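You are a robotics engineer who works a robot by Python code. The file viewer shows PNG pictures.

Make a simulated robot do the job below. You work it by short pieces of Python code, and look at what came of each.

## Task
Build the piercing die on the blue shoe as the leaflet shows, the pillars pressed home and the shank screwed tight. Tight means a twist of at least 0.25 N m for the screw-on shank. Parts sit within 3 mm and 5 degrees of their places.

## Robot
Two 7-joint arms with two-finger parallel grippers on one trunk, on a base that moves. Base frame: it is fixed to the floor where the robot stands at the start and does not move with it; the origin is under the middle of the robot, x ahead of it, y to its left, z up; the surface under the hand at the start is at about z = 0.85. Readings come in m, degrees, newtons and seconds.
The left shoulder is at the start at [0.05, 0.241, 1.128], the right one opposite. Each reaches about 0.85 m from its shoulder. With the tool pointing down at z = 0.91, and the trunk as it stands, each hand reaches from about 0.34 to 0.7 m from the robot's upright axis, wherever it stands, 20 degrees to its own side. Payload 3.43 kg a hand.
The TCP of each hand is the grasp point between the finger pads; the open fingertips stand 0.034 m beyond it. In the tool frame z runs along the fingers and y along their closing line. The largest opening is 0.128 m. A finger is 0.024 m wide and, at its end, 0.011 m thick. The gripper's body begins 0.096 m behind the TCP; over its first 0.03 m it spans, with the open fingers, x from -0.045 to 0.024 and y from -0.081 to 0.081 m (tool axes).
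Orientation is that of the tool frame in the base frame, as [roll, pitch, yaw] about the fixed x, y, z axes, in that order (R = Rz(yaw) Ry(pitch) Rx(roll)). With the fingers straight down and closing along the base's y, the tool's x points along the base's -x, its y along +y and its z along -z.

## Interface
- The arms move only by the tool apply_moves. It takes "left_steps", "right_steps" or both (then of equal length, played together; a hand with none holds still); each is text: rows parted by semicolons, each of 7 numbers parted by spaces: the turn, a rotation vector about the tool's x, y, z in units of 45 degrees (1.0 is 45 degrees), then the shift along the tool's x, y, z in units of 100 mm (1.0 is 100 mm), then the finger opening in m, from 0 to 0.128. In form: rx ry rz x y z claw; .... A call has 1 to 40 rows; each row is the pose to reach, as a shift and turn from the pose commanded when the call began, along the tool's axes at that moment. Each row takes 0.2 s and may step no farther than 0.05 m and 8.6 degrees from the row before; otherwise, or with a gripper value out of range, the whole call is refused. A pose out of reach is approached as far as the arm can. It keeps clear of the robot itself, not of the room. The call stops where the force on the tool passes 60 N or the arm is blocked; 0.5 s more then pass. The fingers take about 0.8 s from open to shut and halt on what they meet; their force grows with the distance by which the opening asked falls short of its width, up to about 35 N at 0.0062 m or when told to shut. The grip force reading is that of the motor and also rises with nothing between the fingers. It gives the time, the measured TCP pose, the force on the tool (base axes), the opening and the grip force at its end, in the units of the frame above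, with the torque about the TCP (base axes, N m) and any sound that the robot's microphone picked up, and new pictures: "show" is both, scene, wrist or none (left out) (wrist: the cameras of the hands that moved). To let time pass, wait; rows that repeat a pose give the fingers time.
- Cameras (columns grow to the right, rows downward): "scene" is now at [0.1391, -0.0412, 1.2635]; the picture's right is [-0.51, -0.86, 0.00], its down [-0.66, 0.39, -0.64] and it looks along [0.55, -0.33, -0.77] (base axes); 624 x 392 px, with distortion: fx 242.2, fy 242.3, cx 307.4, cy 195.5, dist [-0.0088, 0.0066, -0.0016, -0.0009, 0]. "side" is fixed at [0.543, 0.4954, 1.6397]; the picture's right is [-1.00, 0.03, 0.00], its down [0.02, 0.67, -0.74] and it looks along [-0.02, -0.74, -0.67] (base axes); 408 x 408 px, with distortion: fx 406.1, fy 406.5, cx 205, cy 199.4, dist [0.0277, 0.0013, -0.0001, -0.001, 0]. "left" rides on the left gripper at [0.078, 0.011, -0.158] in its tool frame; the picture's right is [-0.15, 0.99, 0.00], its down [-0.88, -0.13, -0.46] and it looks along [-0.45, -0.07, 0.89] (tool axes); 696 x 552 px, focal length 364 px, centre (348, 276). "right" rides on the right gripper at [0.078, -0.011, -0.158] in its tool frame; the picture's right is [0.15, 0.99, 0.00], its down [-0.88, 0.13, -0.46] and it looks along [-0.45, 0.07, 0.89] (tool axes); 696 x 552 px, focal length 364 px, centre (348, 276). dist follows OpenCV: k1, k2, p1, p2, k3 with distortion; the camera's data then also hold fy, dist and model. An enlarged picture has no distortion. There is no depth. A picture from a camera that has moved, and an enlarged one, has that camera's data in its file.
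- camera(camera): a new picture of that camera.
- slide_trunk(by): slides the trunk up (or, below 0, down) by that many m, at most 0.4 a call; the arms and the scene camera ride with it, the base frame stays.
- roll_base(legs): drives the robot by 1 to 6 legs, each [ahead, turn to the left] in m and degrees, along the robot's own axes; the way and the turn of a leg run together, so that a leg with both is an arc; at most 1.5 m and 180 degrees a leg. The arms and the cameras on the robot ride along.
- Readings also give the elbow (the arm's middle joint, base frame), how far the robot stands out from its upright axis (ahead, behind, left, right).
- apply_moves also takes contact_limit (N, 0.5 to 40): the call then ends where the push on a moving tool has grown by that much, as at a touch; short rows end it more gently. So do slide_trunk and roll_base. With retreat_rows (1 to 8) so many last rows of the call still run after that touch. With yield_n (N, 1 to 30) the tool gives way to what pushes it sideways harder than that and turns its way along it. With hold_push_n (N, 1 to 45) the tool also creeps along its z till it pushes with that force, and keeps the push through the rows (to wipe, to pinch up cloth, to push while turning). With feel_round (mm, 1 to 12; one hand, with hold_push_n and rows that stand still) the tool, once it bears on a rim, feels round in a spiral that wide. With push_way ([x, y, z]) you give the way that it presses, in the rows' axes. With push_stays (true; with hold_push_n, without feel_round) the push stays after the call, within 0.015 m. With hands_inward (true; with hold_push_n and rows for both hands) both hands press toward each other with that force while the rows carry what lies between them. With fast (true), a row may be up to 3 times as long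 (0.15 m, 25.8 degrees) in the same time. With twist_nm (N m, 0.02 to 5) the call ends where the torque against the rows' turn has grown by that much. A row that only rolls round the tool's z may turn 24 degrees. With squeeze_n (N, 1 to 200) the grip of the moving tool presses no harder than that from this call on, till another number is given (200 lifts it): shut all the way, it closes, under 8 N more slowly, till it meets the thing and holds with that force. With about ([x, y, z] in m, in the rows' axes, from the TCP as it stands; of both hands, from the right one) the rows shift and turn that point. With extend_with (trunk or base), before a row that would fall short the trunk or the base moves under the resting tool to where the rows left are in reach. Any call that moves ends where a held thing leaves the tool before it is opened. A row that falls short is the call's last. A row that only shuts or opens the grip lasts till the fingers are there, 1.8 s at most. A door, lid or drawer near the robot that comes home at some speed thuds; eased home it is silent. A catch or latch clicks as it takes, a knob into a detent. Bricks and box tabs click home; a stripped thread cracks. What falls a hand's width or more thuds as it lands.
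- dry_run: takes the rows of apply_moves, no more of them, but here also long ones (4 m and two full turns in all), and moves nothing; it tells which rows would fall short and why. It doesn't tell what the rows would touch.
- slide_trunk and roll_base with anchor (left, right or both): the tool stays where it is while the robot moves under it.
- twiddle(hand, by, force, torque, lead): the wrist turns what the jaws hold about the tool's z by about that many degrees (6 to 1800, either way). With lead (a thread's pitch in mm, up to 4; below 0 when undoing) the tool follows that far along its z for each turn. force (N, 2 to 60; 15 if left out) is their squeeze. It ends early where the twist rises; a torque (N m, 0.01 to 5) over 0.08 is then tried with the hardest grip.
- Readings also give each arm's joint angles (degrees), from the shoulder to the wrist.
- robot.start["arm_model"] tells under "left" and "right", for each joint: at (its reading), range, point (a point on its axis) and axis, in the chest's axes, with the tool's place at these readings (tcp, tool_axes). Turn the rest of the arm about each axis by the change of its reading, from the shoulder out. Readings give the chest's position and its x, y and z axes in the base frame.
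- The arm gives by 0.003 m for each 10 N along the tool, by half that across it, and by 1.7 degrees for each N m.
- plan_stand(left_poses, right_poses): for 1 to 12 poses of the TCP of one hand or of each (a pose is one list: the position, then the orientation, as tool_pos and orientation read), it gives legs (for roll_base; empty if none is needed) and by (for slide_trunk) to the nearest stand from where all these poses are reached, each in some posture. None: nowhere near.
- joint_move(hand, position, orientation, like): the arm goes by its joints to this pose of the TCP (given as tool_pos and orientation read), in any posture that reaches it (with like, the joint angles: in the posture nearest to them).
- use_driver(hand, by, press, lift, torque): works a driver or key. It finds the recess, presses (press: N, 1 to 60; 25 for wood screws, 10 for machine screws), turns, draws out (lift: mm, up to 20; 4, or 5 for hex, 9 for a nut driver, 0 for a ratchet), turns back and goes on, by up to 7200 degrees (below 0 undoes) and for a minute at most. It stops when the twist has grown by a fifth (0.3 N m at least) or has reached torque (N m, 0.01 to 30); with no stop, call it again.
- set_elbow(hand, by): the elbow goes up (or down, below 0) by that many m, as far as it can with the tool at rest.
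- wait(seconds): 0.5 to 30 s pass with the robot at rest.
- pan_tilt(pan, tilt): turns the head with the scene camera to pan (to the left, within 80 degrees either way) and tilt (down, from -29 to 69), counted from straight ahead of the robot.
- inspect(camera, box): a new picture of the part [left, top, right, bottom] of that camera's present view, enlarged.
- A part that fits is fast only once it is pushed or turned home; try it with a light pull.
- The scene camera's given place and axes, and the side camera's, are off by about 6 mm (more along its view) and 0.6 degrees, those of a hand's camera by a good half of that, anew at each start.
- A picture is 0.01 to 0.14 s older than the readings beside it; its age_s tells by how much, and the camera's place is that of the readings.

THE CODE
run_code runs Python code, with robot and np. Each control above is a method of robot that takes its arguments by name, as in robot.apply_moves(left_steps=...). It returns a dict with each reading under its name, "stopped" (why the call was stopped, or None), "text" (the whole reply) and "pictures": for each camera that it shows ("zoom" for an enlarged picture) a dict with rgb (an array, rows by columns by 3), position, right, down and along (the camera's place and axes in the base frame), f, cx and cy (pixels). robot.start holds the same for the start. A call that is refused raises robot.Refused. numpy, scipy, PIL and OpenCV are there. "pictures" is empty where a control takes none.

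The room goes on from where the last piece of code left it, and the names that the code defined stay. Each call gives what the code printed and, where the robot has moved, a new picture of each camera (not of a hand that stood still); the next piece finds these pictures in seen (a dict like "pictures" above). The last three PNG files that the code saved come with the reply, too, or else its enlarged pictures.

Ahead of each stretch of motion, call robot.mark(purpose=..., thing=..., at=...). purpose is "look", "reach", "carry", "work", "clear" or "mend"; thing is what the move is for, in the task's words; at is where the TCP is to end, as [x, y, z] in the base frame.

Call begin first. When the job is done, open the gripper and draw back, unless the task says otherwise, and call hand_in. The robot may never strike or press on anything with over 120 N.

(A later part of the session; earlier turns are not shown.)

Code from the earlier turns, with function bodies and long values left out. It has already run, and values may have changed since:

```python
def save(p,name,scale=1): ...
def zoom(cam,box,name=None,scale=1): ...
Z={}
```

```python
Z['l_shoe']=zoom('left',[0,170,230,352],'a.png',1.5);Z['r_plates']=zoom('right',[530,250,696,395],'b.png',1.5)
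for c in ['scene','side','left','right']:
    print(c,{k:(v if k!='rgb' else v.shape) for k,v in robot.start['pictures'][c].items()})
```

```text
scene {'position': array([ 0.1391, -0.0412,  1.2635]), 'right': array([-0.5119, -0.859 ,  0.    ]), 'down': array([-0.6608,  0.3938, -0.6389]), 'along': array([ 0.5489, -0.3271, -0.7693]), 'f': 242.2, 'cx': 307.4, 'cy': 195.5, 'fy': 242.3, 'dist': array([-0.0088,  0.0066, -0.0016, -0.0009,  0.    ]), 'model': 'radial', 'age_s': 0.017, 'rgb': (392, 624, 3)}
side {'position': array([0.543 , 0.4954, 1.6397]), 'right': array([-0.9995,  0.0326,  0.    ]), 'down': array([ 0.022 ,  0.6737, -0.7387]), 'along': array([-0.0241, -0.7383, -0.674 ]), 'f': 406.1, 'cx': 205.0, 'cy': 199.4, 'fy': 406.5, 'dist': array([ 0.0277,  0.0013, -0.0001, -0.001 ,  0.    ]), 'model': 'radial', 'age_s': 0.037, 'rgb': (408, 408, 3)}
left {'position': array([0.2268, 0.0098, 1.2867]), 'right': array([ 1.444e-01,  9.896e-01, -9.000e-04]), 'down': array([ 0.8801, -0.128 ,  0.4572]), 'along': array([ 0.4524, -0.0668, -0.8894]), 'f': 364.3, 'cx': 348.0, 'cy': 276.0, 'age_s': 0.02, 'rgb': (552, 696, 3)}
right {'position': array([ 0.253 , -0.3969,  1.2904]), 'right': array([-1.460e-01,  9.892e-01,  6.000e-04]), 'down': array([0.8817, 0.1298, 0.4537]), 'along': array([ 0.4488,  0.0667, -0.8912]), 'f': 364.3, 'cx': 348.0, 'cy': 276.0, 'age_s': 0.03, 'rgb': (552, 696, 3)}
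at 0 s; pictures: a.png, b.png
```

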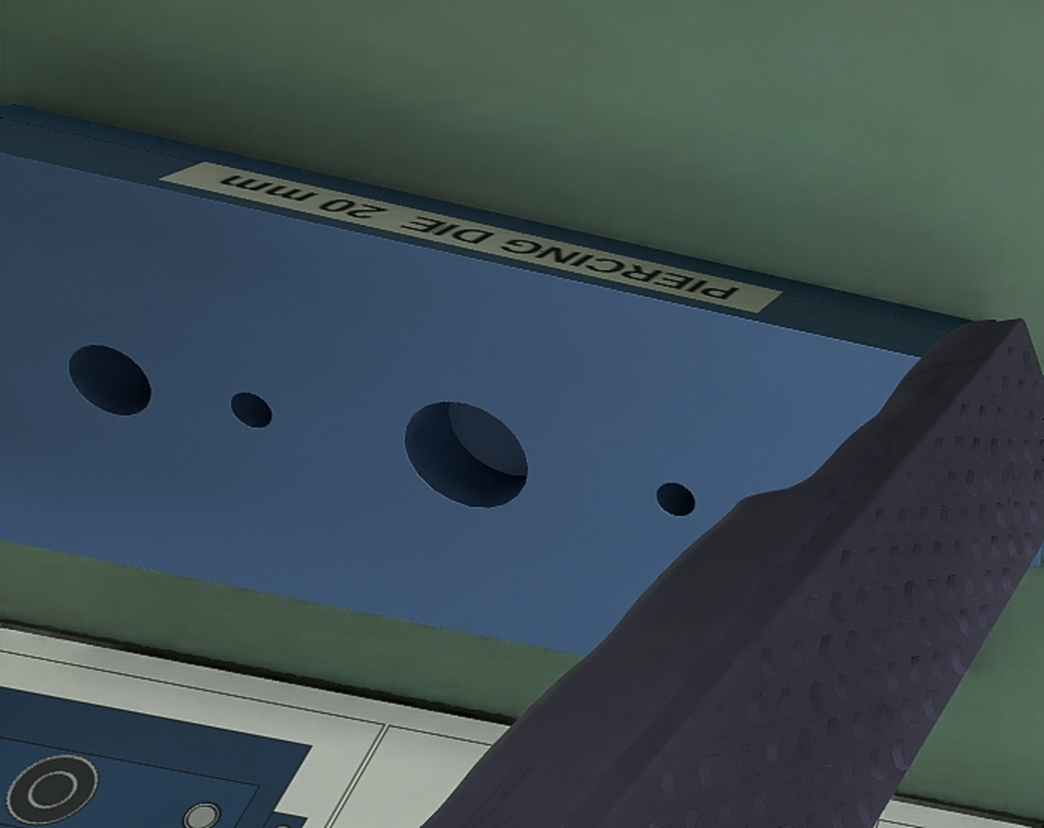

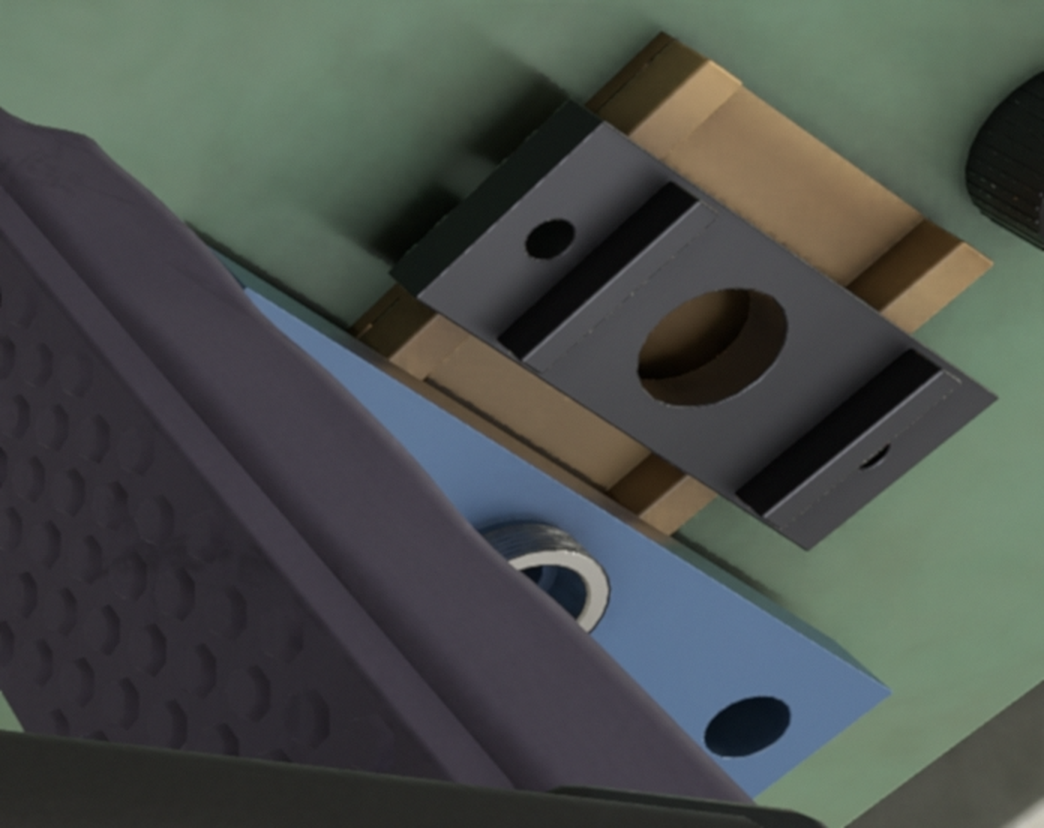

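```python
from scipy.spatial.transform import Rotation as Rot
from scipy.optimize import least_squares
np.set_printoptions(precision=4,suppress=True,linewidth=160)
CAM={'sc':'scene','si':'side','l':'left','r':'right'}
SC={'scene':1.6,'side':2.2,'left':1.5,'right':1.5}
for k in Z: Z[k]['cam']=CAM[k.split('_')[0]]; Z[k]['view']=Z[k]['cam']+'0'
OBS=[]
def add(k,**pts):
    p=Z[k]; h,w=p['rgb'].shape[:2]; s=SC[p['cam']]; sx=int(w*s)/w; sy=int(h*s)/h
    for n,(u,v) in pts.items():
        OBS[:]=[o for o in OBS if not(o[0]==k and o[1]==n)]
        OBS.append((k,n,u/sx,v/sy))
add('sc_shoe',sFL=(81,184),sFR=(801,117),sNR=(955,376),sNL=(125,466),bNL=(126,521),hPL=(217.5,302.5),hDL=(327.5,291.5),hC=(495.5,275),hDR=(660,258),hPR=(764,247.5),boltL=(64,356))
add('si_shoe',sFR=(403,47),sNR=(793,137),sNL=(563,753),sFL=(114,629),bNL=(554,830),hPR=(562.5,167.5),hDR=(529.5,243),hC=(476,367),hDL=(418,499.5),hPL=(378.5,590),boltL=(316,774))
add('r_shoe',sNR=(257,37),sFR=(52,426),sNL=(1000,535),sFL=(750,824),hPR=(266.5,315.5),hDR=(375,382.5),hC=(535,479.5),hDL=(685,573))
add('l_shoe',hPR=(110,380),hDR=(251.5,410),hC=(466.5,454.5),hDL=(676,499))
add('sc_plates',tFL=(158,133),tNL=(103,267),tNR=(868,189),tHL=(203.5,190.5),tHR=(800.5,131.5),tC=(493,136),gNL=(204,470),gNR=(718,413),gFR=(732,262),gFL=(257,311),gC=(480.5,361.5),gHR=(676.5,339),tbNL=(138,303),tbNR=(877,227))
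add('si_plates',tFR=(367,69),tNR=(514,114),tNL=(266,710),tFL=(94,648),tHR=(419,138.5),tHL=(207.5,611),tC=(320.5,338),gFR=(524,240),gNR=(680,289),gNL=(551,668),gFL=(377,606),gC=(536,439.5),gHL=(476.5,595),tbNL=(267,742),shank=(761,627))
add('l_plates',tNR=(79,485),tFR=(45,652),tNL=(909,660),tHR=(142,586),tC=(479.5,682),gNR=(304,265),gNL=(837,388),gFR=(257,447),gFL=(766,560),gC=(545,417.5),gHR=(333,371),gHL=(751.5,465),tbNR=(89,447),tbNL=(892,619))
add('r_plates',gNR=(603,123),gNL=(998,398),gFL=(807,550),gFR=(418,297),gC=(713,347),gHR=(550,238.5),tNL=(890,691),tHL=(748,727))
add('sc_rack',p1=(479.5,121),p2=(615.5,109),punch=(636,280),d1=(409,454),d2=(533,441),kFL=(210,370),kNL=(341,537),kbNL=(309,582),kbFL=(185,415),spr2=(425,50))
add('si_rack',p1=(535.5,249),p2=(587.5,160),punch=(627,288),d1=(701.5,618),d2=(745.5,522),kFL=(384,676),kNL=(743,753),kbNL=(733,827),kbFL=(379,750),spr2=(110,127))
add('r_rack',p1=(169,626),d1=(556,300),d2=(320,162),kFL=(609,654),kNL=(750,285),kbNL=(783,286))
add('sc_btn',btn=(738,113),spr1=(221,183))
add('si_btn',btn=(217.5,189),spr1=(586,436))
add('sc_shank',shank=(295,227))
CERR={c:np.zeros(6) for c in SC}; VERR={}; PTS={}
def campose(p,ce=None,ve=None):
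    R=np.stack([p['right'],p['down'],p['along']],1)
    if '_R' not in p:
        U,_,Vt=np.linalg.svd(R); p['_R']=U@Vt
    R=p['_R']
    e=(CERR[p['cam']] if ce is None else ce)+(VERR.get(p['view'],np.zeros(6)) if ve is None else ve)
    return np.asarray(p['position'])+R@e[:3], R@Rot.from_rotvec(e[3:]).as_matrix()
def proj(p,X,ce=None,ve=None):
    c,R=campose(p,ce,ve); q=(np.asarray(X)-c)@R
    return np.stack([p['f']*q[...,0]/q[...,2]+p['cx'],p['f']*q[...,1]/q[...,2]+p['cy']],-1)
def ray(p,u,v):
    c,R=campose(p); d=R@np.array([(u-p['cx'])/p['f'],(v-p['cy'])/p['f'],1]); return c,d/np.linalg.norm(d)
def onz(p,u,v,z,disp=True):
    s=SC[p['cam']] if disp else 1
    c,d=ray(p,u/s,v/s); return c+d*(z-c[2])/d[2]
def tri(rays):
    A=np.zeros((3,3));b=np.zeros(3)
    for c,d in rays:
        M=np.eye(3)-np.outer(d,d);A+=M;b+=M@c
    return np.linalg.solve(A,b)
LEVEL=[['sFL','sFR','sNL','sNR','hPL','hDL','hC','hDR','hPR'],['tFL','tFR','tNL','tNR','tHL','tHR'],['gNL','gNR','gFL','gFR','gC','gHL','gHR'],['bNL','kbNL','kbFL']]
KNOWN=[]  # (name, xyz, sigma xyz)
def BA(verbose=True):
    from collections import Counter,defaultdict
    cnt=Counter(o[1] for o in OBS); names=[n for n in cnt if cnt[n]>1]
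    obs=[o for o in OBS if o[1] in names]; cams=list(SC)
    views=sorted({Z[o[0]]['view'] for o in obs if Z[o[0]]['cam']!='side'})
    X0=np.array([tri([ray(Z[o[0]],o[2],o[3]) for o in obs if o[1]==n]) for n in names])
    by=defaultdict(list)
    for o in obs: by[o[0]].append(o)
    by={k:(np.array([names.index(o[1]) for o in l]),np.array([o[2:4] for o in l])) for k,l in by.items()}
    nv=len(views)
    def unp(x): return x[:24].reshape(4,6),x[24:24+6*nv].reshape(nv,6),x[24+6*nv:].reshape(-1,3)
    def res(x,parts=False):
        ce,ve,X=unp(x); out=[];d={}
        for k,(idx,uv) in by.items():
            p=Z[k]; v=ve[views.index(p['view'])] if p['view'] in views else np.zeros(6)
            e=proj(p,X[idx],ce[cams.index(p['cam'])],v)-uv; d[k]=(idx,e); out.append((e/p.get('sig',0.7)).ravel())
        if parts: return d
        for i,c in enumerate(cams):
            s=np.array([.0035,.0035,.006,.006,.006,.006])*(1 if c in('scene','side') else .55)
            out.append(ce[i]/s)
        out.append((ve/np.array([.0004]*3+[.0015]*3)).ravel())
        for g in LEVEL:
            z=np.array([X[names.index(n),2] for n in g if n in names]); out.append((z-z.mean())/0.0002)
        for n,xyz,s in KNOWN:
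            if n in names: out.append((X[names.index(n)]-xyz)/np.array(s))
        return np.concatenate(out)
    x0=np.concatenate([np.concatenate([CERR[c] for c in cams]),np.concatenate([VERR.get(v,np.zeros(6)) for v in views]),X0.ravel()])
    s=least_squares(res,x0,x_scale=1e-3,loss='soft_l1',f_scale=2.5)
    ce,ve,X=unp(s.x)
    for i,c in enumerate(cams): CERR[c]=ce[i]
    for i,v in enumerate(views): VERR[v]=ve[i]
    sd=np.sqrt(np.diag(np.linalg.inv(s.jac.T@s.jac))); _,_,sX=unp(sd)
    for i,n in enumerate(names): PTS[n]=X[i]
    for c in cams: print(c,CERR[c][:3]*1e3,np.degrees(CERR[c][3:]))
    for k,(idx,e) in res(s.x,True).items():
        n=np.linalg.norm(e,axis=1)
        if verbose is True or n.max()>2: print(k,'rms %.2f max %.2f %s'%(np.sqrt((n**2).mean()),n.max(),names[idx[n.argmax()]]))
    for i,n in enumerate(names):
        if verbose is True or (verbose and n in verbose): print(n,X[i],(sX[i]*1e3).round(1))
BA()
```

```text
scene [ 2.2489 -0.0892 10.2395] [-0.1006  0.1549 -0.1848]
side [ 3.641  -1.5055  1.6059] [-0.1021 -0.1153 -0.0626]
left [ 2.1769 -0.494  -1.7742] [ 0.1447 -0.1902  0.4071]
right [-1.0137  1.1167  1.1987] [-0.0646  0.1475 -0.0906]
sc_shoe rms 0.33 max 0.70 sFR
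si_shoe rms 0.24 max 0.46 sNR
r_shoe rms 0.32 max 0.49 sFR
l_shoe rms 0.11 max 0.15 hPR
sc_plates rms 0.50 max 0.88 gNR
si_plates rms 0.49 max 0.84 shank
l_plates rms 0.39 max 0.60 tbNR
r_plates rms 0.52 max 0.70 gFL
sc_rack rms 0.62 max 1.13 kFL
si_rack rms 0.58 max 0.95 spr2
r_rack rms 0.42 max 0.83 kbNL
sc_btn rms 0.12 max 0.15 btn
si_btn rms 0.11 max 0.13 btn
sc_shank rms 0.29 max 0.29 shank
sFL [ 0.4808 -0.2239  0.882 ] [2.  1.6 2.7]
sFR [ 0.3802 -0.4611  0.8821] [2.  2.2 2.7]
sNR [ 0.2707 -0.415   0.882 ] [1.8 2.  2.7]
sNL [ 0.3715 -0.1777  0.882 ] [1.8 1.5 2.7]
bNL [ 0.371  -0.1774  0.8533] [1.8 1.5 2.9]
hPL [ 0.4115 -0.2353  0.882 ] [1.9 1.6 2.7]
hDL [ 0.3974 -0.2682  0.882 ] [1.8 1.6 2.7]
hC [ 0.3756 -0.3194  0.882 ] [1.8 1.7 2.7]
hDR [ 0.3541 -0.3707  0.882 ] [1.8 1.9 2.7]
hPR [ 0.3401 -0.4036  0.882 ] [1.8 2.  2.7]
boltL [ 0.4309 -0.1892  0.8632] [1.9 1.6 2.8]
tFL [0.5896 0.0914 0.8881] [2.4 2.1 2.7]
tNL [0.5406 0.1117 0.888 ] [2.2 2.1 2.7]
tNR [ 0.4529 -0.0961  0.8881] [1.9 1.6 2.7]
tHL [0.5568 0.0819 0.8883] [2.2 2.  2.7]
tHR [ 0.4856 -0.0865  0.8881] [2.  1.6 2.7]
tC [ 0.5214 -0.0024  0.8997] [2.1 1.8 2.7]
gNL [0.4588 0.0975 0.8804] [2.  2.  2.7]
gNR [ 0.4047 -0.03    0.8803] [1.8 1.6 2.7]
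gFR [ 0.4531 -0.0505  0.8804] [1.9 1.6 2.7]
gFL [0.5077 0.0769 0.8803] [2.1 2.  2.7]
gC [0.4558 0.0237 0.8804] [1.9 1.8 2.7]
gHR [ 0.4343 -0.0276  0.8804] [1.9 1.6 2.7]
tbNL [0.5405 0.1119 0.8691] [2.2 2.1 2.8]
tbNR [ 0.4523 -0.0957  0.8695] [2.3 1.6 3.3]
tFR [ 0.5022 -0.1167  0.8882] [2.1 1.6 2.7]
gHL [0.478  0.0747 0.8804] [2.  1.9 2.7]
shank [0.4027 0.1066 0.9163] [1.9 2.  2.6]
p1 [ 0.3523 -0.6063  1.0229] [2.  2.9 2.4]
p2 [ 0.3294 -0.6603  1.0239] [2.1 3.3 2.5]
punch [ 0.2993 -0.727   0.94  ] [2.2 3.8 2.8]
d1 [ 0.2923 -0.5807  0.9049] [2.  2.7 2.8]
d2 [ 0.2694 -0.6354  0.9053] [2.  3.  2.8]
kFL [ 0.3923 -0.5844  0.8828] [2.1 2.8 2.9]
kNL [ 0.2829 -0.5388  0.8825] [1.9 2.5 2.8]
kbNL [ 0.2833 -0.5393  0.8533] [2.  2.5 2.9]
kbFL [ 0.3922 -0.5848  0.8533] [2.1 2.9 2.9]
spr2 [ 0.4721 -0.8076  0.9599] [2.6 4.1 2.8]
btn [ 0.7724 -0.0234  0.8839] [3.1 2.  2.8]
spr1 [0.6747 0.0829 0.9611] [2.6 2.1 2.5]
at 0 s; pictures: none, as the robot has not moved
```

```python
from scipy.ndimage import map_coordinates,gaussian_filter
def fitcirc(p,c,r,z=None,win=0.001,arc=(0,360),n=90,it=3,fixr=False,sign=0):
    c=np.array(c,float); 
    if z is not None: c[2]=z
    if '_g' not in p: p['_g']=[gaussian_filter(p['rgb'][...,i].astype(float),0.7) for i in range(3)]
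    th=np.radians(np.linspace(arc[0],arc[1],n,endpoint=False)); D=np.stack([np.cos(th),np.sin(th),0*th],1)
    for _ in range(it):
        rr=r+np.linspace(-win,win,41)
        X=c+D[:,None,:]*rr[None,:,None]; uv=proj(p,X)-0.5
        I=np.stack([map_coordinates(g,[uv[...,1],uv[...,0]],order=3,mode='nearest') for g in p['_g']],-1)
        G=np.gradient(I,axis=1); G=np.linalg.norm(G,axis=-1) if sign==0 else sign*G.sum(-1)
        j=G[:,1:-1].argmax(1)+1; P=c[:2]+D[:,:2]*rr[j][:,None]
        s=least_squares(lambda x:(np.linalg.norm(P-x[:2],axis=1)-(r if fixr else x[2]))*1e3,[c[0],c[1],r],loss='cauchy',f_scale=0.1,x_scale=1e-3)
        c[:2]=s.x[:2]; r=r if fixr else s.x[2]; win=max(win*0.7,0.0005)
    return c,r,np.median(np.abs(s.fun))
def show(name,ks,r,**kw):
    for k in ks:
        c,rr,e=fitcirc(Z[k],PTS[name],r,**kw); print(name,k,c,'D=%.2f'%(rr*2e3),'e %.2f'%e)
sh=['sc_shoe','si_shoe','r_shoe','l_shoe']
show('hC',sh,0.016);show('hDL',sh,0.005);show('hDR',sh,0.005);show('hPR',sh,0.01);show('hPL',sh[:2],0.01)
pl=['sc_plates','si_plates','l_plates']
show('gC',pl,0.016);show('gHR',pl,0.005);show('tHR',pl,0.0105);show('tHL',pl[:2],0.0105);show('tC',pl,0.013);show('tC',pl,0.017)
b=['sc_btn','si_btn']
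show('btn',b,0.016);show('btn',b,0.0105);show('spr1',b,0.017);show('spr1',b,0.011)
show('p1',['r_rack','si_rack'],0.009);show('d1',['r_rack','si_rack'],0.004);show('punch',['sc_rack','si_rack'],0.012);show('shank',['sc_shank','si_plates'],0.012)
d=lambda a,b:(round(np.linalg.norm(PTS[a]-PTS[b])*1e3,1),round(np.degrees(np.arctan2(*(PTS[a]-PTS[b])[[1,0]])),2))
for a,b in [('hPL','hPR'),('hDL','hDR'),('tHL','tHR'),('gHL','gHR'),('sFL','sFR'),('sFL','sNL'),('tNL','tNR'),('tFL','tNL'),('gNL','gNR'),('gFL','gNL'),('hDL','hC'),('hDR','hC'),('gHL','gC'),('gHR','gC'),('tC','gC'),('p1','p2'),('p1','d1')]: print(a,b,d(a,b))
S=robot.start['pictures']
for c in S: S[c]['cam']=c;S[c]['view']=c+'0'
for n,a,b in [('leaf TL',(237,15),(119,156)),('leaf BL',(257,166),(186,253)),('leaf BR',(424,151),(239,158))]:
    print(n,tri([ray(S['scene'],*a),ray(S['side'],*b)]))
print('table',onz(S['scene'],35,333,.853,0),onz(S['scene'],152,108,.853,0),onz(S['scene'],470,273,.853,0),onz(Z['sc_rack'],400,113,.853),onz(Z['sc_rack'],990,590,.853))
```

```text
hC sc_shoe [ 0.3758 -0.3194  0.882 ] D=31.96 e 0.05
hC si_shoe [ 0.3758 -0.3194  0.882 ] D=31.98 e 0.05
hC r_shoe [ 0.3758 -0.3195  0.882 ] D=32.01 e 0.05
hC l_shoe [ 0.3758 -0.3195  0.882 ] D=32.09 e 0.05
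hDL sc_shoe [ 0.3975 -0.2682  0.882 ] D=10.21 e 0.03
hDL si_shoe [ 0.3974 -0.2682  0.882 ] D=10.29 e 0.05
hDL r_shoe [ 0.3975 -0.2682  0.882 ] D=10.00 e 0.02
hDL l_shoe [ 0.3975 -0.2683  0.882 ] D=10.34 e 0.03
hDR sc_shoe [ 0.3542 -0.3707  0.882 ] D=10.22 e 0.03
hDR si_shoe [ 0.3541 -0.3706  0.882 ] D=10.27 e 0.03
hDR r_shoe [ 0.3542 -0.3707  0.882 ] D=10.21 e 0.03
hDR l_shoe [ 0.3542 -0.3707  0.882 ] D=10.38 e 0.03
hPR sc_shoe [ 0.3403 -0.4037  0.882 ] D=20.13 e 0.05
hPR si_shoe [ 0.3402 -0.4036  0.882 ] D=20.14 e 0.05
hPR r_shoe [ 0.3403 -0.4037  0.882 ] D=20.18 e 0.03
hPR l_shoe [ 0.3403 -0.4036  0.882 ] D=20.30 e 0.03
hPL sc_shoe [ 0.4114 -0.2352  0.882 ] D=20.11 e 0.05
hPL si_shoe [ 0.4113 -0.2353  0.882 ] D=20.12 e 0.05
gC sc_plates [0.4559 0.0237 0.8804] D=32.64 e 0.11
gC si_plates [0.4562 0.0234 0.8804] D=32.48 e 0.11
gC l_plates [0.4562 0.0236 0.8804] D=32.92 e 0.09
gHR sc_plates [ 0.4342 -0.0276  0.8804] D=10.42 e 0.07
gHR si_plates [ 0.4343 -0.0278  0.8804] D=10.21 e 0.09
gHR l_plates [ 0.4343 -0.0276  0.8804] D=10.84 e 0.05
tHR sc_plates [ 0.4856 -0.0864  0.8881] D=20.47 e 0.06
tHR si_plates [ 0.4857 -0.0866  0.8881] D=20.52 e 0.07
tHR l_plates [ 0.4859 -0.0867  0.8881] D=20.71 e 0.05
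tHL sc_plates [0.5567 0.0818 0.8883] D=20.49 e 0.05
tHL si_plates [0.5569 0.0815 0.8883] D=20.63 e 0.04
tC sc_plates [ 0.5213 -0.0024  0.8997] D=26.26 e 0.08
tC si_plates [ 0.5213 -0.0026  0.8997] D=26.45 e 0.10
tC l_plates [ 0.5214 -0.0025  0.8997] D=26.55 e 0.07
tC sc_plates [ 0.5217 -0.0023  0.8997] D=34.75 e 0.06
tC si_plates [ 0.5214 -0.0028  0.8997] D=34.74 e 0.05
tC l_plates [ 0.5219 -0.0026  0.8997] D=34.95 e 0.05
btn sc_btn [ 0.7724 -0.0235  0.8839] D=31.86 e 0.10
btn si_btn [ 0.7725 -0.0231  0.8839] D=31.41 e 0.07
btn sc_btn [ 0.7724 -0.0234  0.8839] D=19.74 e 0.12
btn si_btn [ 0.7725 -0.0231  0.8839] D=20.09 e 0.05
spr1 sc_btn [0.6748 0.0829 0.9611] D=33.75 e 0.10
spr1 si_btn [0.6748 0.0827 0.9611] D=33.52 e 0.05
spr1 sc_btn [0.6749 0.083  0.9611] D=21.79 e 0.10
spr1 si_btn [0.6748 0.0827 0.9611] D=22.26 e 0.03
p1 r_rack [ 0.3522 -0.6059  1.0229] D=19.78 e 0.04
p1 si_rack [ 0.3523 -0.606   1.0229] D=20.19 e 0.11
d1 r_rack [ 0.2925 -0.5803  0.9049] D=9.48 e 0.09
d1 si_rack [ 0.2924 -0.5805  0.9049] D=9.53 e 0.13
punch sc_rack [ 0.2992 -0.727   0.94  ] D=25.72 e 0.25
punch si_rack [ 0.2996 -0.7265  0.94  ] D=24.86 e 0.27
shank sc_shank [0.4019 0.106  0.9163] D=24.66 e 0.02
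shank si_plates [0.4031 0.1064 0.9163] D=24.79 e 0.03
hPL hPR (np.float64(182.8), np.float64(67.03))
hDL hDR (np.float64(111.2), np.float64(67.07))
tHL tHR (np.float64(182.8), np.float64(67.1))
gHL gHR (np.float64(111.3), np.float64(66.83))
sFL sFR (np.float64(257.7), np.float64(67.03))
sFL sNL (np.float64(118.6), np.float64(-22.89))
tNL tNR (np.float64(225.6), np.float64(67.1))
tFL tNL (np.float64(53.0), np.float64(-22.46))
gNL gNR (np.float64(138.5), np.float64(66.98))
gFL gNL (np.float64(53.0), np.float64(-22.9))
hDL hC (np.float64(55.7), np.float64(66.87))
hDR hC (np.float64(55.6), np.float64(-112.72))
gHL gC (np.float64(55.6), np.float64(66.48))
gHR gC (np.float64(55.6), np.float64(-112.82))
tC gC (np.float64(73.1), np.float64(-21.65))
p1 p2 (np.float64(58.7), np.float64(67.01))
p1 d1 (np.float64(134.8), np.float64(-23.09))
leaf TL [ 0.7035 -0.2214  1.1165]
leaf BL [ 0.5663 -0.1617  0.8577]
leaf BR [ 0.3999 -0.5424  0.8626]
table [0.4072 0.2579 0.853 ] [0.9697 0.0137 0.853 ] [ 0.1397 -0.3701  0.853 ] [ 0.5392 -0.9769  0.853 ] [ 0.1217 -0.8051  0.853 ]
at 0 s; pictures: none, as the robot has not moved
```

```python
Z['si_body']=zoom('side',[270,240,408,408],'a.png',2.2);Z['l_floor']=zoom('left',[0,0,696,260],'b.png',1.5);Z['r_floor']=zoom('right',[430,0,696,210],'c.png',1.5)
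for k in ['si_body','l_floor','r_floor']: Z[k]['cam']=CAM[k.split('_')[0]]; Z[k]['view']=Z[k]['cam']+'0'
TH=np.radians(-22.95); W=np.array([np.cos(TH),np.sin(TH),0]); U=np.array([-np.sin(TH),np.cos(TH),0]); UP=np.array([0,0,1.])
def uw(X): d=np.asarray(X)-PTS['hC']; return np.array([d@U,d@W,X[2]])
for n in ['btn','spr1','tC','gC','shank','p1','p2','punch','d1','d2','spr2']: print(n,uw(PTS[n]))
print('robot',uw(np.array([0.0036,-0.001,0])))
o=[180,0,157]
P=lambda n,dz:[float(x) for x in PTS[n]+[0,0,dz]]+o
print(robot.plan_stand(left_poses=[P('btn',.02),P('gC',.025),P('hC',.04),P('spr1',0),P('hPL',.26),P('hC',.2)],right_poses=[P('d1',.02),P('p2',0),P('punch',.02),P('spr2',0),P('hPL',.15),P('hPR',.26)]))
```

```text
btn [0.4274 0.25   0.8839]
spr1 [0.487  0.1186 0.9611]
tC [0.3488 0.0107 0.8997]
gC [ 0.3472 -0.0599  0.8804]
shank [ 0.4029 -0.1412  0.9163]
p1 [-0.2732  0.0904  1.0229]
p2 [-0.3319  0.0904  1.0239]
punch [-0.4051  0.0887  0.94  ]
d1 [-0.2731  0.0252  0.9049]
d2 [-0.3324  0.0254  0.9053]
spr2 [-0.4119  0.2792  0.9599]
robot [ 0.1482 -0.4667  0.    ]
{'stopped': None, 'text': 'legs: None\nby: None', 'legs': None, 'by': None, 'pictures': {}}
at 0 s; pictures: scene, side, a.png, b.png, c.png
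```

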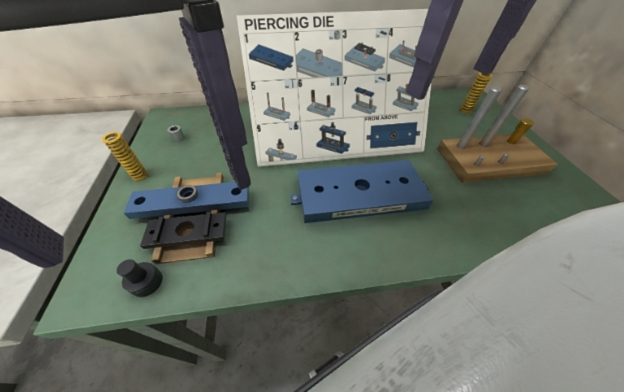

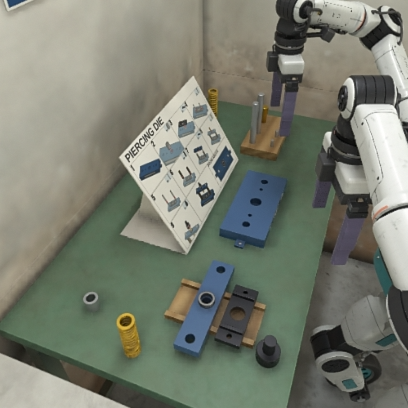

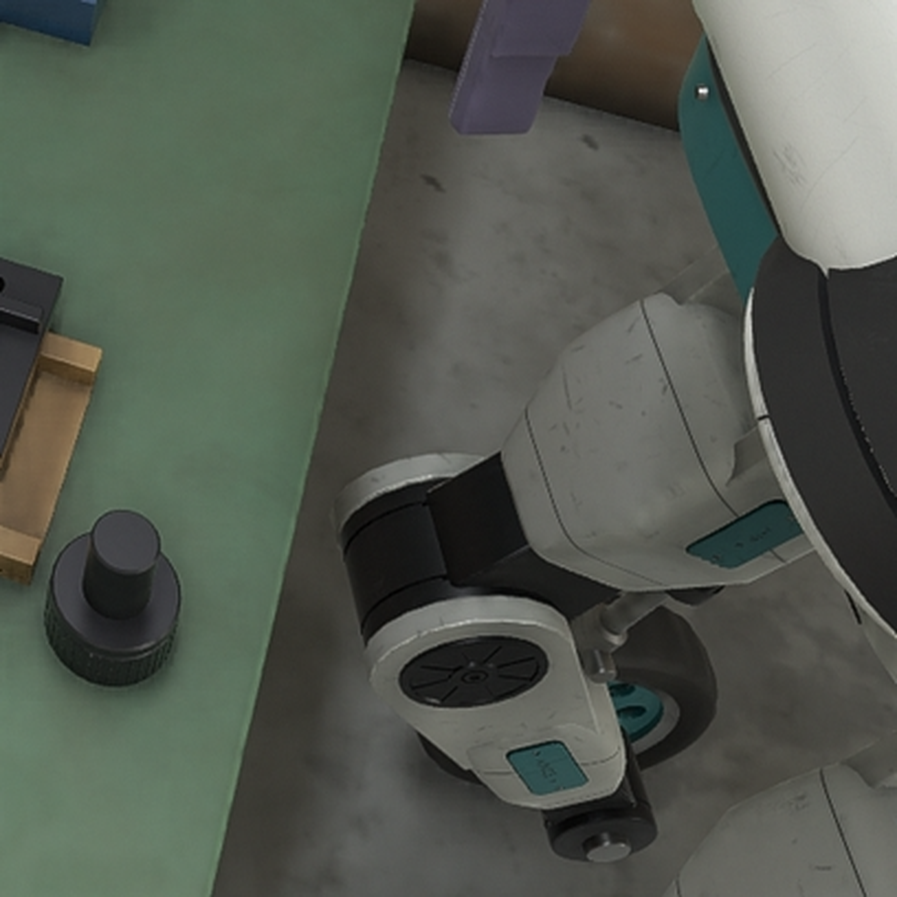

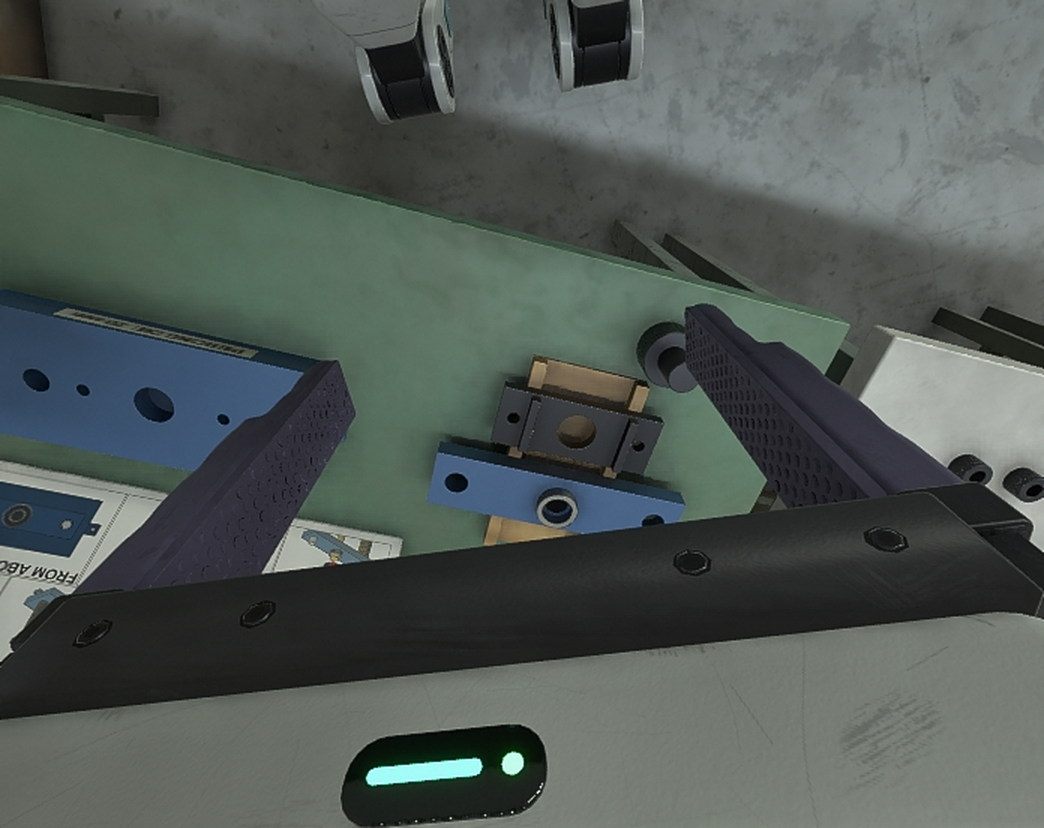

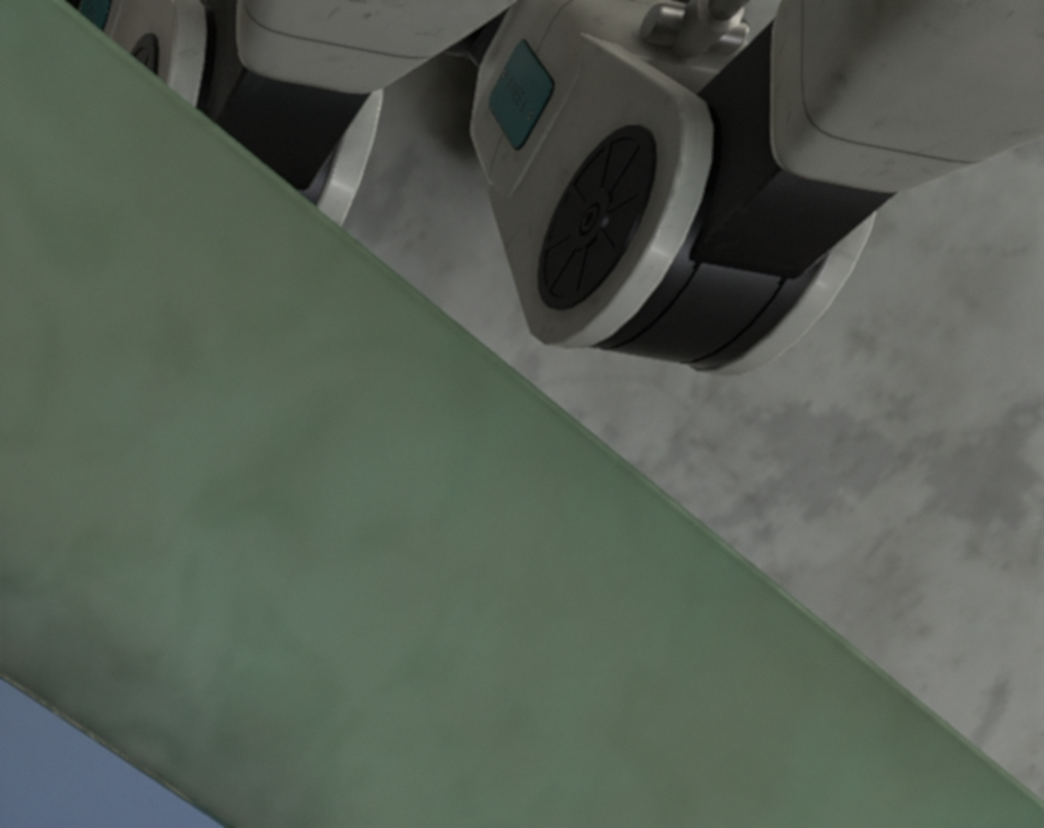

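```python
def dray(k,u,v): p=Z[k]; s=SC[p['cam']]; return ray(p,u/s,v/s)
for px in [(680,100),(702,92),(690,200),(745,300),(645,298),(560,350),(475,672),(340,520),(370,680)]:
    c,dd=dray('si_body',*px); print(px,[ (c+dd*(y-c[1])/dd[1]).round(3) for y in (0.05,0,-0.05,-0.1,-0.15,-0.2)])
print('knee R outer hub')
for px in [(592,218),(540,340),(700,370),(780,150),(890,190)]:
    c,dd=dray('r_floor',*px); print(px,[ (c+dd*(y-c[1])/dd[1]).round(3) for y in (0.2,0.15,0.1,0.05)])
print('knee hub R inner',tri([dray('si_body',475,672),dray('l_floor',444,60)]))
print('feet',[uw(onz(Z['l_floor'],*p,0.03)) for p in [(158,103),(615,222),(668,235),(940,310)]])
print('edge',[uw(onz(Z['l_floor'],*p,0.853)) for p in [(0,105),(400,210),(848,325)]])
print('wall',[uw(onz(Z['si_body'],*p,0.0)) for p in [(410,60),(670,130)]])
AM=robot.start['arm_model']
def fk(h,q,all=False):
    m=AM[h]; R=np.eye(3);t=np.zeros(3); pts=[];ax=[]
    for i in range(7):
        a=np.array(m['axis'][i]);a/=np.linalg.norm(a);p=np.array(m['point'][i]); pts.append(R@p+t); ax.append(R@a)
        th=np.radians(q[i]-m['at'][i]);K=np.array([[0,-a[2],a[1]],[a[2],0,-a[0]],[-a[1],a[0],0]]);Ri=np.eye(3)+np.sin(th)*K+(1-np.cos(th))*K@K
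        t=R@(p-Ri@p)+t;R=R@Ri
    T=R@np.array(m['tcp'])+t; RT=R@np.array(m['tool_axes']).T
    return (T,RT,np.array(pts),np.array(ax)) if all else (T,RT)
for h in AM:
    for e in (2,10,20,30,40,60):
        q=np.array(AM[h]['at']);q[3]=e; _,_,pts,_=fk(h,q,True); print(h,e,np.linalg.norm(pts[5]-pts[1]).round(4),end='; ')
zoom('side',[290,60,408,290],'a.png',2.2);zoom('scene',[250,260,480,392],'b.png',1.6)
```

```text
(680, 100) [array([0.233, 0.05 , 1.086]), array([ 0.199, -0.   ,  1.024]), array([ 0.164, -0.05 ,  0.961]), array([ 0.13 , -0.1  ,  0.899]), array([ 0.095, -0.15 ,  0.836]), array([ 0.061, -0.2  ,  0.774])]
(702, 92) [array([0.227, 0.05 , 1.09 ]), array([0.192, 0.   , 1.028]), array([ 0.157, -0.05 ,  0.966]), array([ 0.121, -0.1  ,  0.904]), array([ 0.086, -0.15 ,  0.842]), array([ 0.051, -0.2  ,  0.78 ])]
(690, 200) [array([0.215, 0.05 , 1.032]), array([0.178, 0.   , 0.964]), array([ 0.141, -0.05 ,  0.895]), array([ 0.105, -0.1  ,  0.827]), array([ 0.068, -0.15 ,  0.758]), array([ 0.031, -0.2  ,  0.69 ])]
(745, 300) [array([0.177, 0.05 , 0.972]), array([0.137, 0.   , 0.896]), array([ 0.096, -0.05 ,  0.821]), array([ 0.055, -0.1  ,  0.746]), array([ 0.014, -0.15 ,  0.67 ]), array([-0.027, -0.2  ,  0.595])]
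(645, 298) [array([0.214, 0.05 , 0.975]), array([0.178, 0.   , 0.9  ]), array([ 0.141, -0.05 ,  0.825]), array([ 0.105, -0.1  ,  0.75 ]), array([ 0.068, -0.15 ,  0.675]), array([ 0.031, -0.2  ,  0.6  ])]
(560, 350) [array([0.237, 0.05 , 0.943]), array([0.203, 0.   , 0.864]), array([ 0.169, -0.05 ,  0.785]), array([ 0.135, -0.1  ,  0.707]), array([ 0.101, -0.15 ,  0.628]), array([ 0.067, -0.2  ,  0.55 ])]
(475, 672) [array([0.213, 0.05 , 0.686]), array([0.176, 0.   , 0.578]), array([ 0.139, -0.05 ,  0.47 ]), array([ 0.102, -0.1  ,  0.363]), array([ 0.066, -0.15 ,  0.255]), array([ 0.029, -0.2  ,  0.147])]
(340, 520) [array([0.298, 0.05 , 0.824]), array([0.271, 0.   , 0.731]), array([ 0.243, -0.05 ,  0.639]), array([ 0.216, -0.1  ,  0.547]), array([ 0.189, -0.15 ,  0.455]), array([ 0.162, -0.2  ,  0.363])]
(370, 680) [array([0.259, 0.05 , 0.681]), array([0.228, 0.   , 0.573]), array([ 0.196, -0.05 ,  0.464]), array([ 0.165, -0.1  ,  0.356]), array([ 0.133, -0.15 ,  0.248]), array([ 0.101, -0.2  ,  0.14 ])]
knee R outer hub
(592, 218) [array([0.083, 0.2  , 0.172]), array([0.097, 0.15 , 0.265]), array([0.112, 0.1  , 0.359]), array([0.126, 0.05 , 0.452])]
(540, 340) [array([0.156, 0.2  , 0.164]), array([0.165, 0.15 , 0.258]), array([0.173, 0.1  , 0.352]), array([0.181, 0.05 , 0.447])]
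(700, 370) [array([0.174, 0.2  , 0.352]), array([0.18, 0.15, 0.43]), array([0.187, 0.1  , 0.509]), array([0.194, 0.05 , 0.587])]
(780, 150) [array([0.062, 0.2  , 0.34 ]), array([0.078, 0.15 , 0.42 ]), array([0.094, 0.1  , 0.499]), array([0.111, 0.05 , 0.578])]
(890, 190) [array([0.09 , 0.2  , 0.441]), array([0.104, 0.15 , 0.512]), array([0.118, 0.1  , 0.583]), array([0.132, 0.05 , 0.654])]
knee hub R inner [ 0.1192 -0.0786  0.4096]
feet [array([-0.4751, -0.1446,  0.03  ]), array([ 0.4852, -0.1523,  0.03  ]), array([ 0.6078, -0.1549,  0.03  ]), array([ 1.2902, -0.1515,  0.03  ])]
edge [array([-0.1092, -0.1968,  0.853 ]), array([ 0.1701, -0.1962,  0.853 ]), array([ 0.5416, -0.1974,  0.853 ])]
wall [array([-0.7075, -0.2399,  0.    ]), array([-0.7093, -0.483 ,  0.    ])]
left 2 0.6106; left 10 0.6112; left 20 0.6077; left 30 0.5996; left 40 0.587; left 60 0.5484; right 2 0.6107; right 10 0.6113; right 20 0.6078; right 30 0.5997; right 40 0.587; right 60 0.5484;
at 0 s; pictures: a.png, b.png
```

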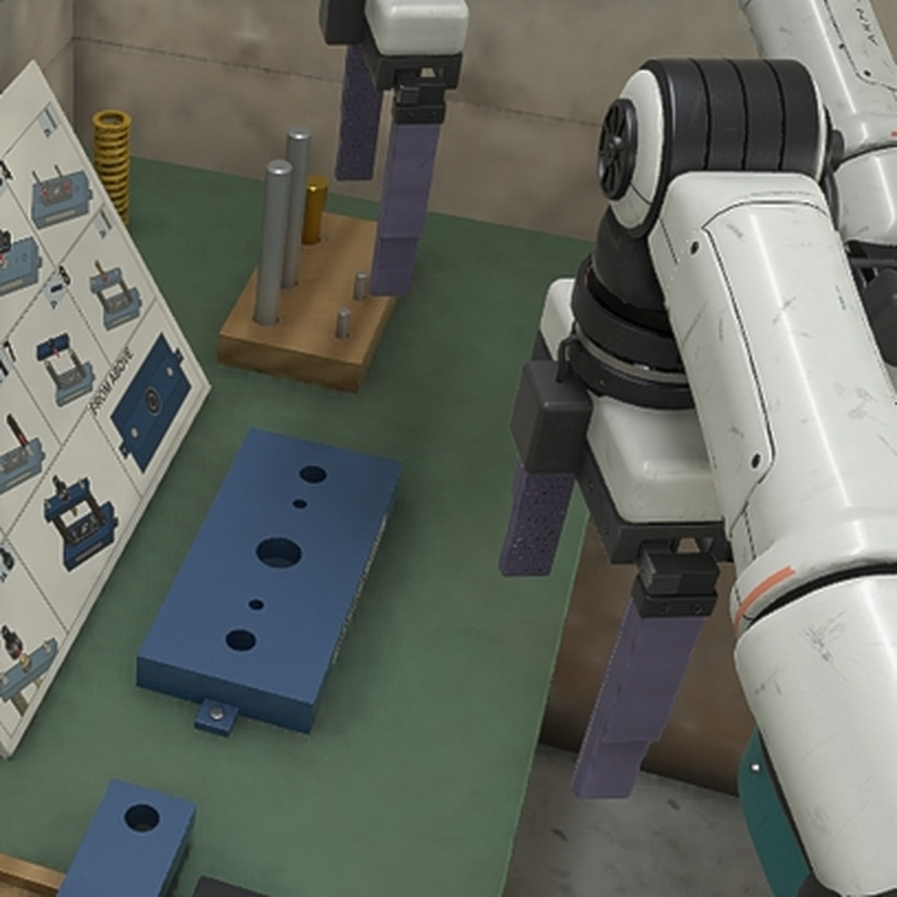

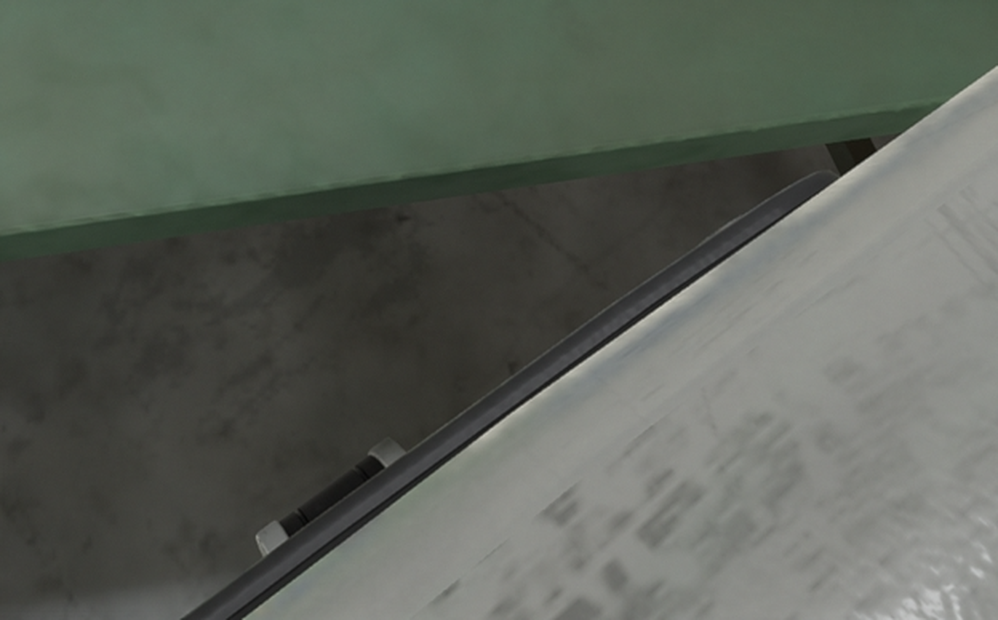

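```python
def Rtool(yaw_rel,tilt=0):
    # yaw_rel: azimuth of tool x from W; tilt: tool z leans toward tool x
    a=TH+np.radians(yaw_rel); x=np.array([np.cos(a),np.sin(a),0]); z=-UP; y=np.cross(z,x)
    return np.stack([x,y,z],1)@Rot.from_rotvec([0,np.radians(tilt),0]).as_matrix()
def eul(R): return [float(a) for a in Rot.from_matrix(R).as_euler('xyz',degrees=True)]
def meas(r,h): return np.array(r[h+'_tool_pos'],float),Rot.from_euler('xyz',r[h+'_orientation'],degrees=True).as_matrix()
LAST=robot.start
CMD={h:meas(LAST,h) for h in('left','right')}; GAP={'left':0.128,'right':0.128}
def rows(h,poses,base=None):
    p0,R0=base or CMD[h]; out=[]
    for p,R,g in poses:
        rv=Rot.from_matrix(R0.T@R).as_rotvec(degrees=True)/45; d=R0.T@(np.asarray(p)-p0)*10
        out.append(' '.join('%.5f'%v for v in [*rv,*d])+' %.4f'%g)
    return '; '.join(out)
def T(u,w,z): return np.array([*(PTS['hC']+u*U+w*W)[:2],z])
def emul(h,poses,u0,w0,hd,dz=0):
    B=T(u0,w0,dz); Rb=Rot.from_euler('z',TH+np.radians(hd)).as_matrix()
    ps=[(Rb.T@(p-B),Rb.T@R,0.05) for p,R in poses]
    return robot.dry_run(**{h+'_steps':rows(h,ps)})
RL=Rtool(-90); RR=Rtool(0)
LP=[(T(.427,.25,1.0),RL),(T(.427,.25,.905),RL),(T(.33,.05,1.0),RL),(T(0,0,.92),RL),(T(.347,-.06,.96),RL),(T(.347,-.06,.905),RL),(T(.487,.119,.96),RL),(T(.091,0,1.16),RL),(T(.349,.01,.905),RL),(T(0,0,1.09),RL),(T(.403,-.141,1.0),RL),(T(.403,-.141,.895),RL),(T(0,0,1.09),RL)]
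RS=Rtool(-20,22)
RP=[(T(-.25,-.03,1.1),Rtool(100)),(T(-.273,.025,1.05),RR),(T(-.273,.025,.925),RR),(T(.056,0,.94),RR),(T(-.332,.025,.925),RR),(T(-.332,.09,1.07),RR),(T(.091,0,1.07),RR),(T(-.412,.279,.96),RS),(T(-.091,0,1.16),RS),(T(-.091,0,.99),RS),(T(-.405,.089,.95),RR),(T(0,0,1.13),RR)]
for st in [(0.1,-0.39,0),(0.06,-0.39,0)]:
    print(st); r=emul('left',LP,*st);print(r['text']); r=emul('right',RP,*st);print(r['text'])
print(r.keys())
```

```text
(0.1, -0.39, 0)
Traceback (most recent call last):
  File "code13", line 26, in <module>
    print(st); r=emul('left',LP,*st);print(r['text']); r=emul('right',RP,*st);print(r['text'])
                 ~~~~^^^^^^^^^^^^^^^
  File "code13", line 20, in emul
    return robot.dry_run(**{h+'_steps':rows(h,ps)})
           ~~~~~~~~~~~~~^^^^^^^^^^^^^^^^^^^^^^^^^^^
Refused: row 13 goes too far
at 0 s; pictures: scene, side
```

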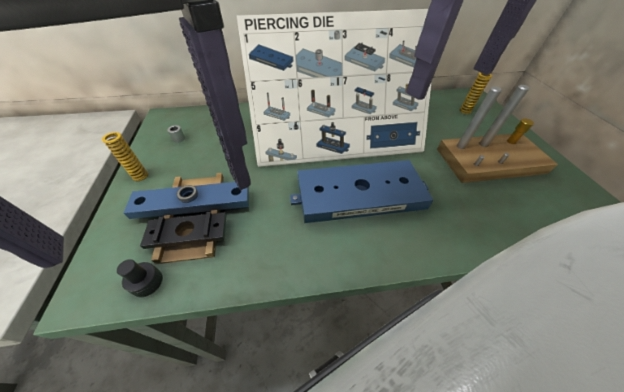

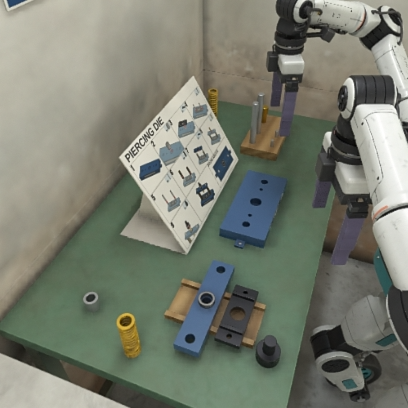

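```python
for st in [(0.1,-0.39,0),(0.06,-0.39,0)]:
    print('=====',st)
    for h,ps in [('left',LP[:8]),('left',LP[:1]+LP[7:]),('right',RP[:7]),('right',RP[:2]+RP[6:])]:
        try: r=emul(h,ps,*st);print(h,r['text'])
        except robot.Refused as e: print(h,e)
print(r.keys())
```

```text
===== (0.1, -0.39, 0)
left every row is in reach
left left hand would fall short: row 6, 7 (row 6: joint 4 at its end (1 is at the shoulder); short by 0.082 m and 0.0 degrees; another posture of the arm reaches the last pose; with extend_with the robot looks for a place from which the rows are in reach)
right right hand would fall short: row 2, 3, 4, 5, 6, 7 (row 2: joint 1, 6, 7 at its end (1 is at the shoulder); short by 0.044 m and 147.0 degrees; another posture of the arm reaches the last pose; with extend_with the robot looks for a place from which the rows are in reach)
right right hand would fall short: row 2, 3, 4, 5, 6, 7, 8 (row 2: joint 1, 6, 7 at its end (1 is at the shoulder); short by 0.044 m and 147.0 degrees; another posture of the arm reaches the last pose; with extend_with the robot looks for a place from which the rows are in reach)
===== (0.06, -0.39, 0)
left every row is in reach
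left left hand would fall short: row 6, 7 (row 6: joint 4 at its end (1 is at the shoulder); short by 0.035 m and 0.0 degrees; another posture of the arm reaches the last pose; with extend_with the robot looks for a place from which the rows are in reach)
right right hand would fall short: row 2, 3, 4, 5, 6, 7 (row 2: joint 1, 6, 7 at its end (1 is at the shoulder); short by 0.042 m and 139.0 degrees; another posture of the arm reaches the last pose; with extend_with the robot looks for a place from which the rows are in reach)
right right hand would fall short: row 2, 3, 4, 5, 6, 7, 8 (row 2: joint 1, 6, 7 at its end (1 is at the shoulder); short by 0.042 m and 139.0 degrees; another posture of the arm reaches the last pose; with extend_with the robot looks for a place from which the rows are in reach)
dict_keys(['stopped', 'text', 'right hand would fall short', 'pictures'])
at 0 s; pictures: scene, side
```

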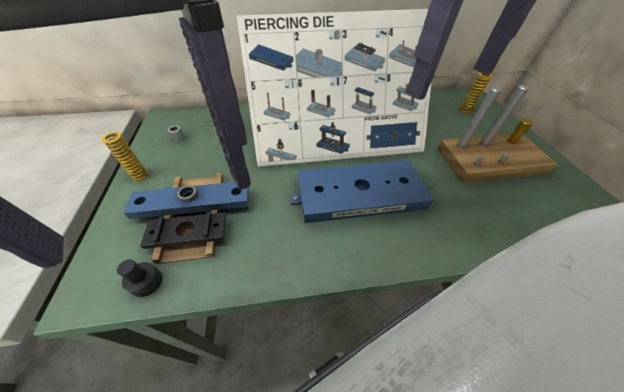

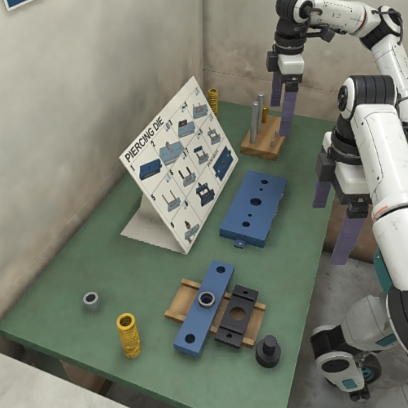

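```python
def rows(h,poses,base=None):
    p0,R0=base or CMD[h]; out=[]; prev=np.zeros(3)
    for p,R,g in poses:
        rv=Rot.from_matrix(R0.T@R).as_rotvec(degrees=True); n=np.linalg.norm(rv)
        if n>1:
            alt=rv*(n-360)/n
            if np.linalg.norm(alt-prev)<np.linalg.norm(rv-prev): rv=alt
        prev=rv; d=R0.T@(np.asarray(p)-p0)*10
        out.append(' '.join('%.5f'%v for v in [*(rv/45),*d])+' %.4f'%g)
    return '; '.join(out)
def sets(tb,ts):
    RB=Rtool(-150,-tb); RS=Rtool(-27,ts); RS2=Rtool(30,ts)
    tip=lambda X,R,d=0.025:(X-d*R[:,2],R)
    return [('left',[tip(T(.427,.25,.95),RB),tip(T(.427,.25,.88),RB),tip(T(.33,.05,.98),RB),tip(T(0,0,.895),RB),(T(.347,-.06,.96),RL),(T(.347,-.06,.905),RL),(T(0,0,.917),RL),(T(.487,.119,.96),RL),(T(.091,0,1.16),RL)]),
    ('left',[(T(.091,0,1.16),RL),(T(.349,.01,.905),RL),(T(0,0,1.09),RL),(T(.403,-.141,1.0),RL),(T(.403,-.141,.895),RL),(T(.403,-.141,.95),RL),(T(0,0,1.09),RL)]),
    ('right',RP[:7]),('right',RP[:2]+[(T(.091,0,1.07),RR),tip(T(-.412,.279,.94),RS),tip(T(-.091,0,1.14),RS2),tip(T(-.091,0,.97),RS2),(T(-.405,.089,.95),RR),(T(0,0,1.13),RR)])]
for st,tb,ts in [((0.16,-0.41,6,0.0),20,32),((0.16,-0.41,6,0.07),20,34),((0.158,-0.42,3,0.1),20,38)]:
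    print('=====',st)
    for h,ps in sets(tb,ts):
        try: r=emul(h,ps,*st);print(h,r['text'][:170])
        except robot.Refused as e: print(h,e)
```

```text
===== (0.16, -0.41, 6, 0.0)
left left hand would fall short: row 4, 5, 7 (row 4: the arm would meet the robot's body; short by 0.077 m and 0.0 degrees; another posture of the arm reaches the last pose; w
left left hand would fall short: row 3, 4, 7 (row 3: the arm would meet the robot's body; short by 0.068 m and 0.0 degrees; no clear posture reaches the last pose from here; i
right right hand would fall short: row 7 (row 7: joint 1, 2 at its end (1 is at the shoulder); short by 0.006 m and 0.0 degrees; another posture of the arm reaches the last pos
right right hand would fall short: row 3 (row 3: joint 1, 2 at its end (1 is at the shoulder); short by 0.008 m and 0.0 degrees; another posture of the arm reaches the last pos
===== (0.16, -0.41, 6, 0.07)
left left hand would fall short: row 4, 5, 7 (row 4: the arm would meet the robot's body; short by 0.076 m and 0.0 degrees; another posture of the arm reaches the last pose; w
left left hand would fall short: row 3, 7 (row 3: the arm would meet the robot's body; short by 0.06 m and 0.0 degrees; no clear posture reaches the last pose from here; it do
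right every row is in reach
right every row is in reach
===== (0.158, -0.42, 3, 0.1)
left left hand would fall short: row 4, 5, 7 (row 4: the arm would meet the robot's body; short by 0.059 m and 0.0 degrees; another posture of the arm reaches the last pose; w
left left hand would fall short: row 3, 7 (row 3: the arm would meet the robot's body; short by 0.036 m and 0.0 degrees; no clear posture reaches the last pose from here; it d
right right hand would fall short: row 4, 7 (row 4: joint 1, 2 at its end (1 is at the shoulder); short by 0.036 m and 0.0 degrees; another posture of the arm reaches the last 
right right hand would fall short: row 3, 4 (row 3: joint 1, 2 at its end (1 is at the shoulder); short by 0.029 m and 0.0 degrees; another posture of the arm reaches the last
at 0 s; pictures: scene, side
```

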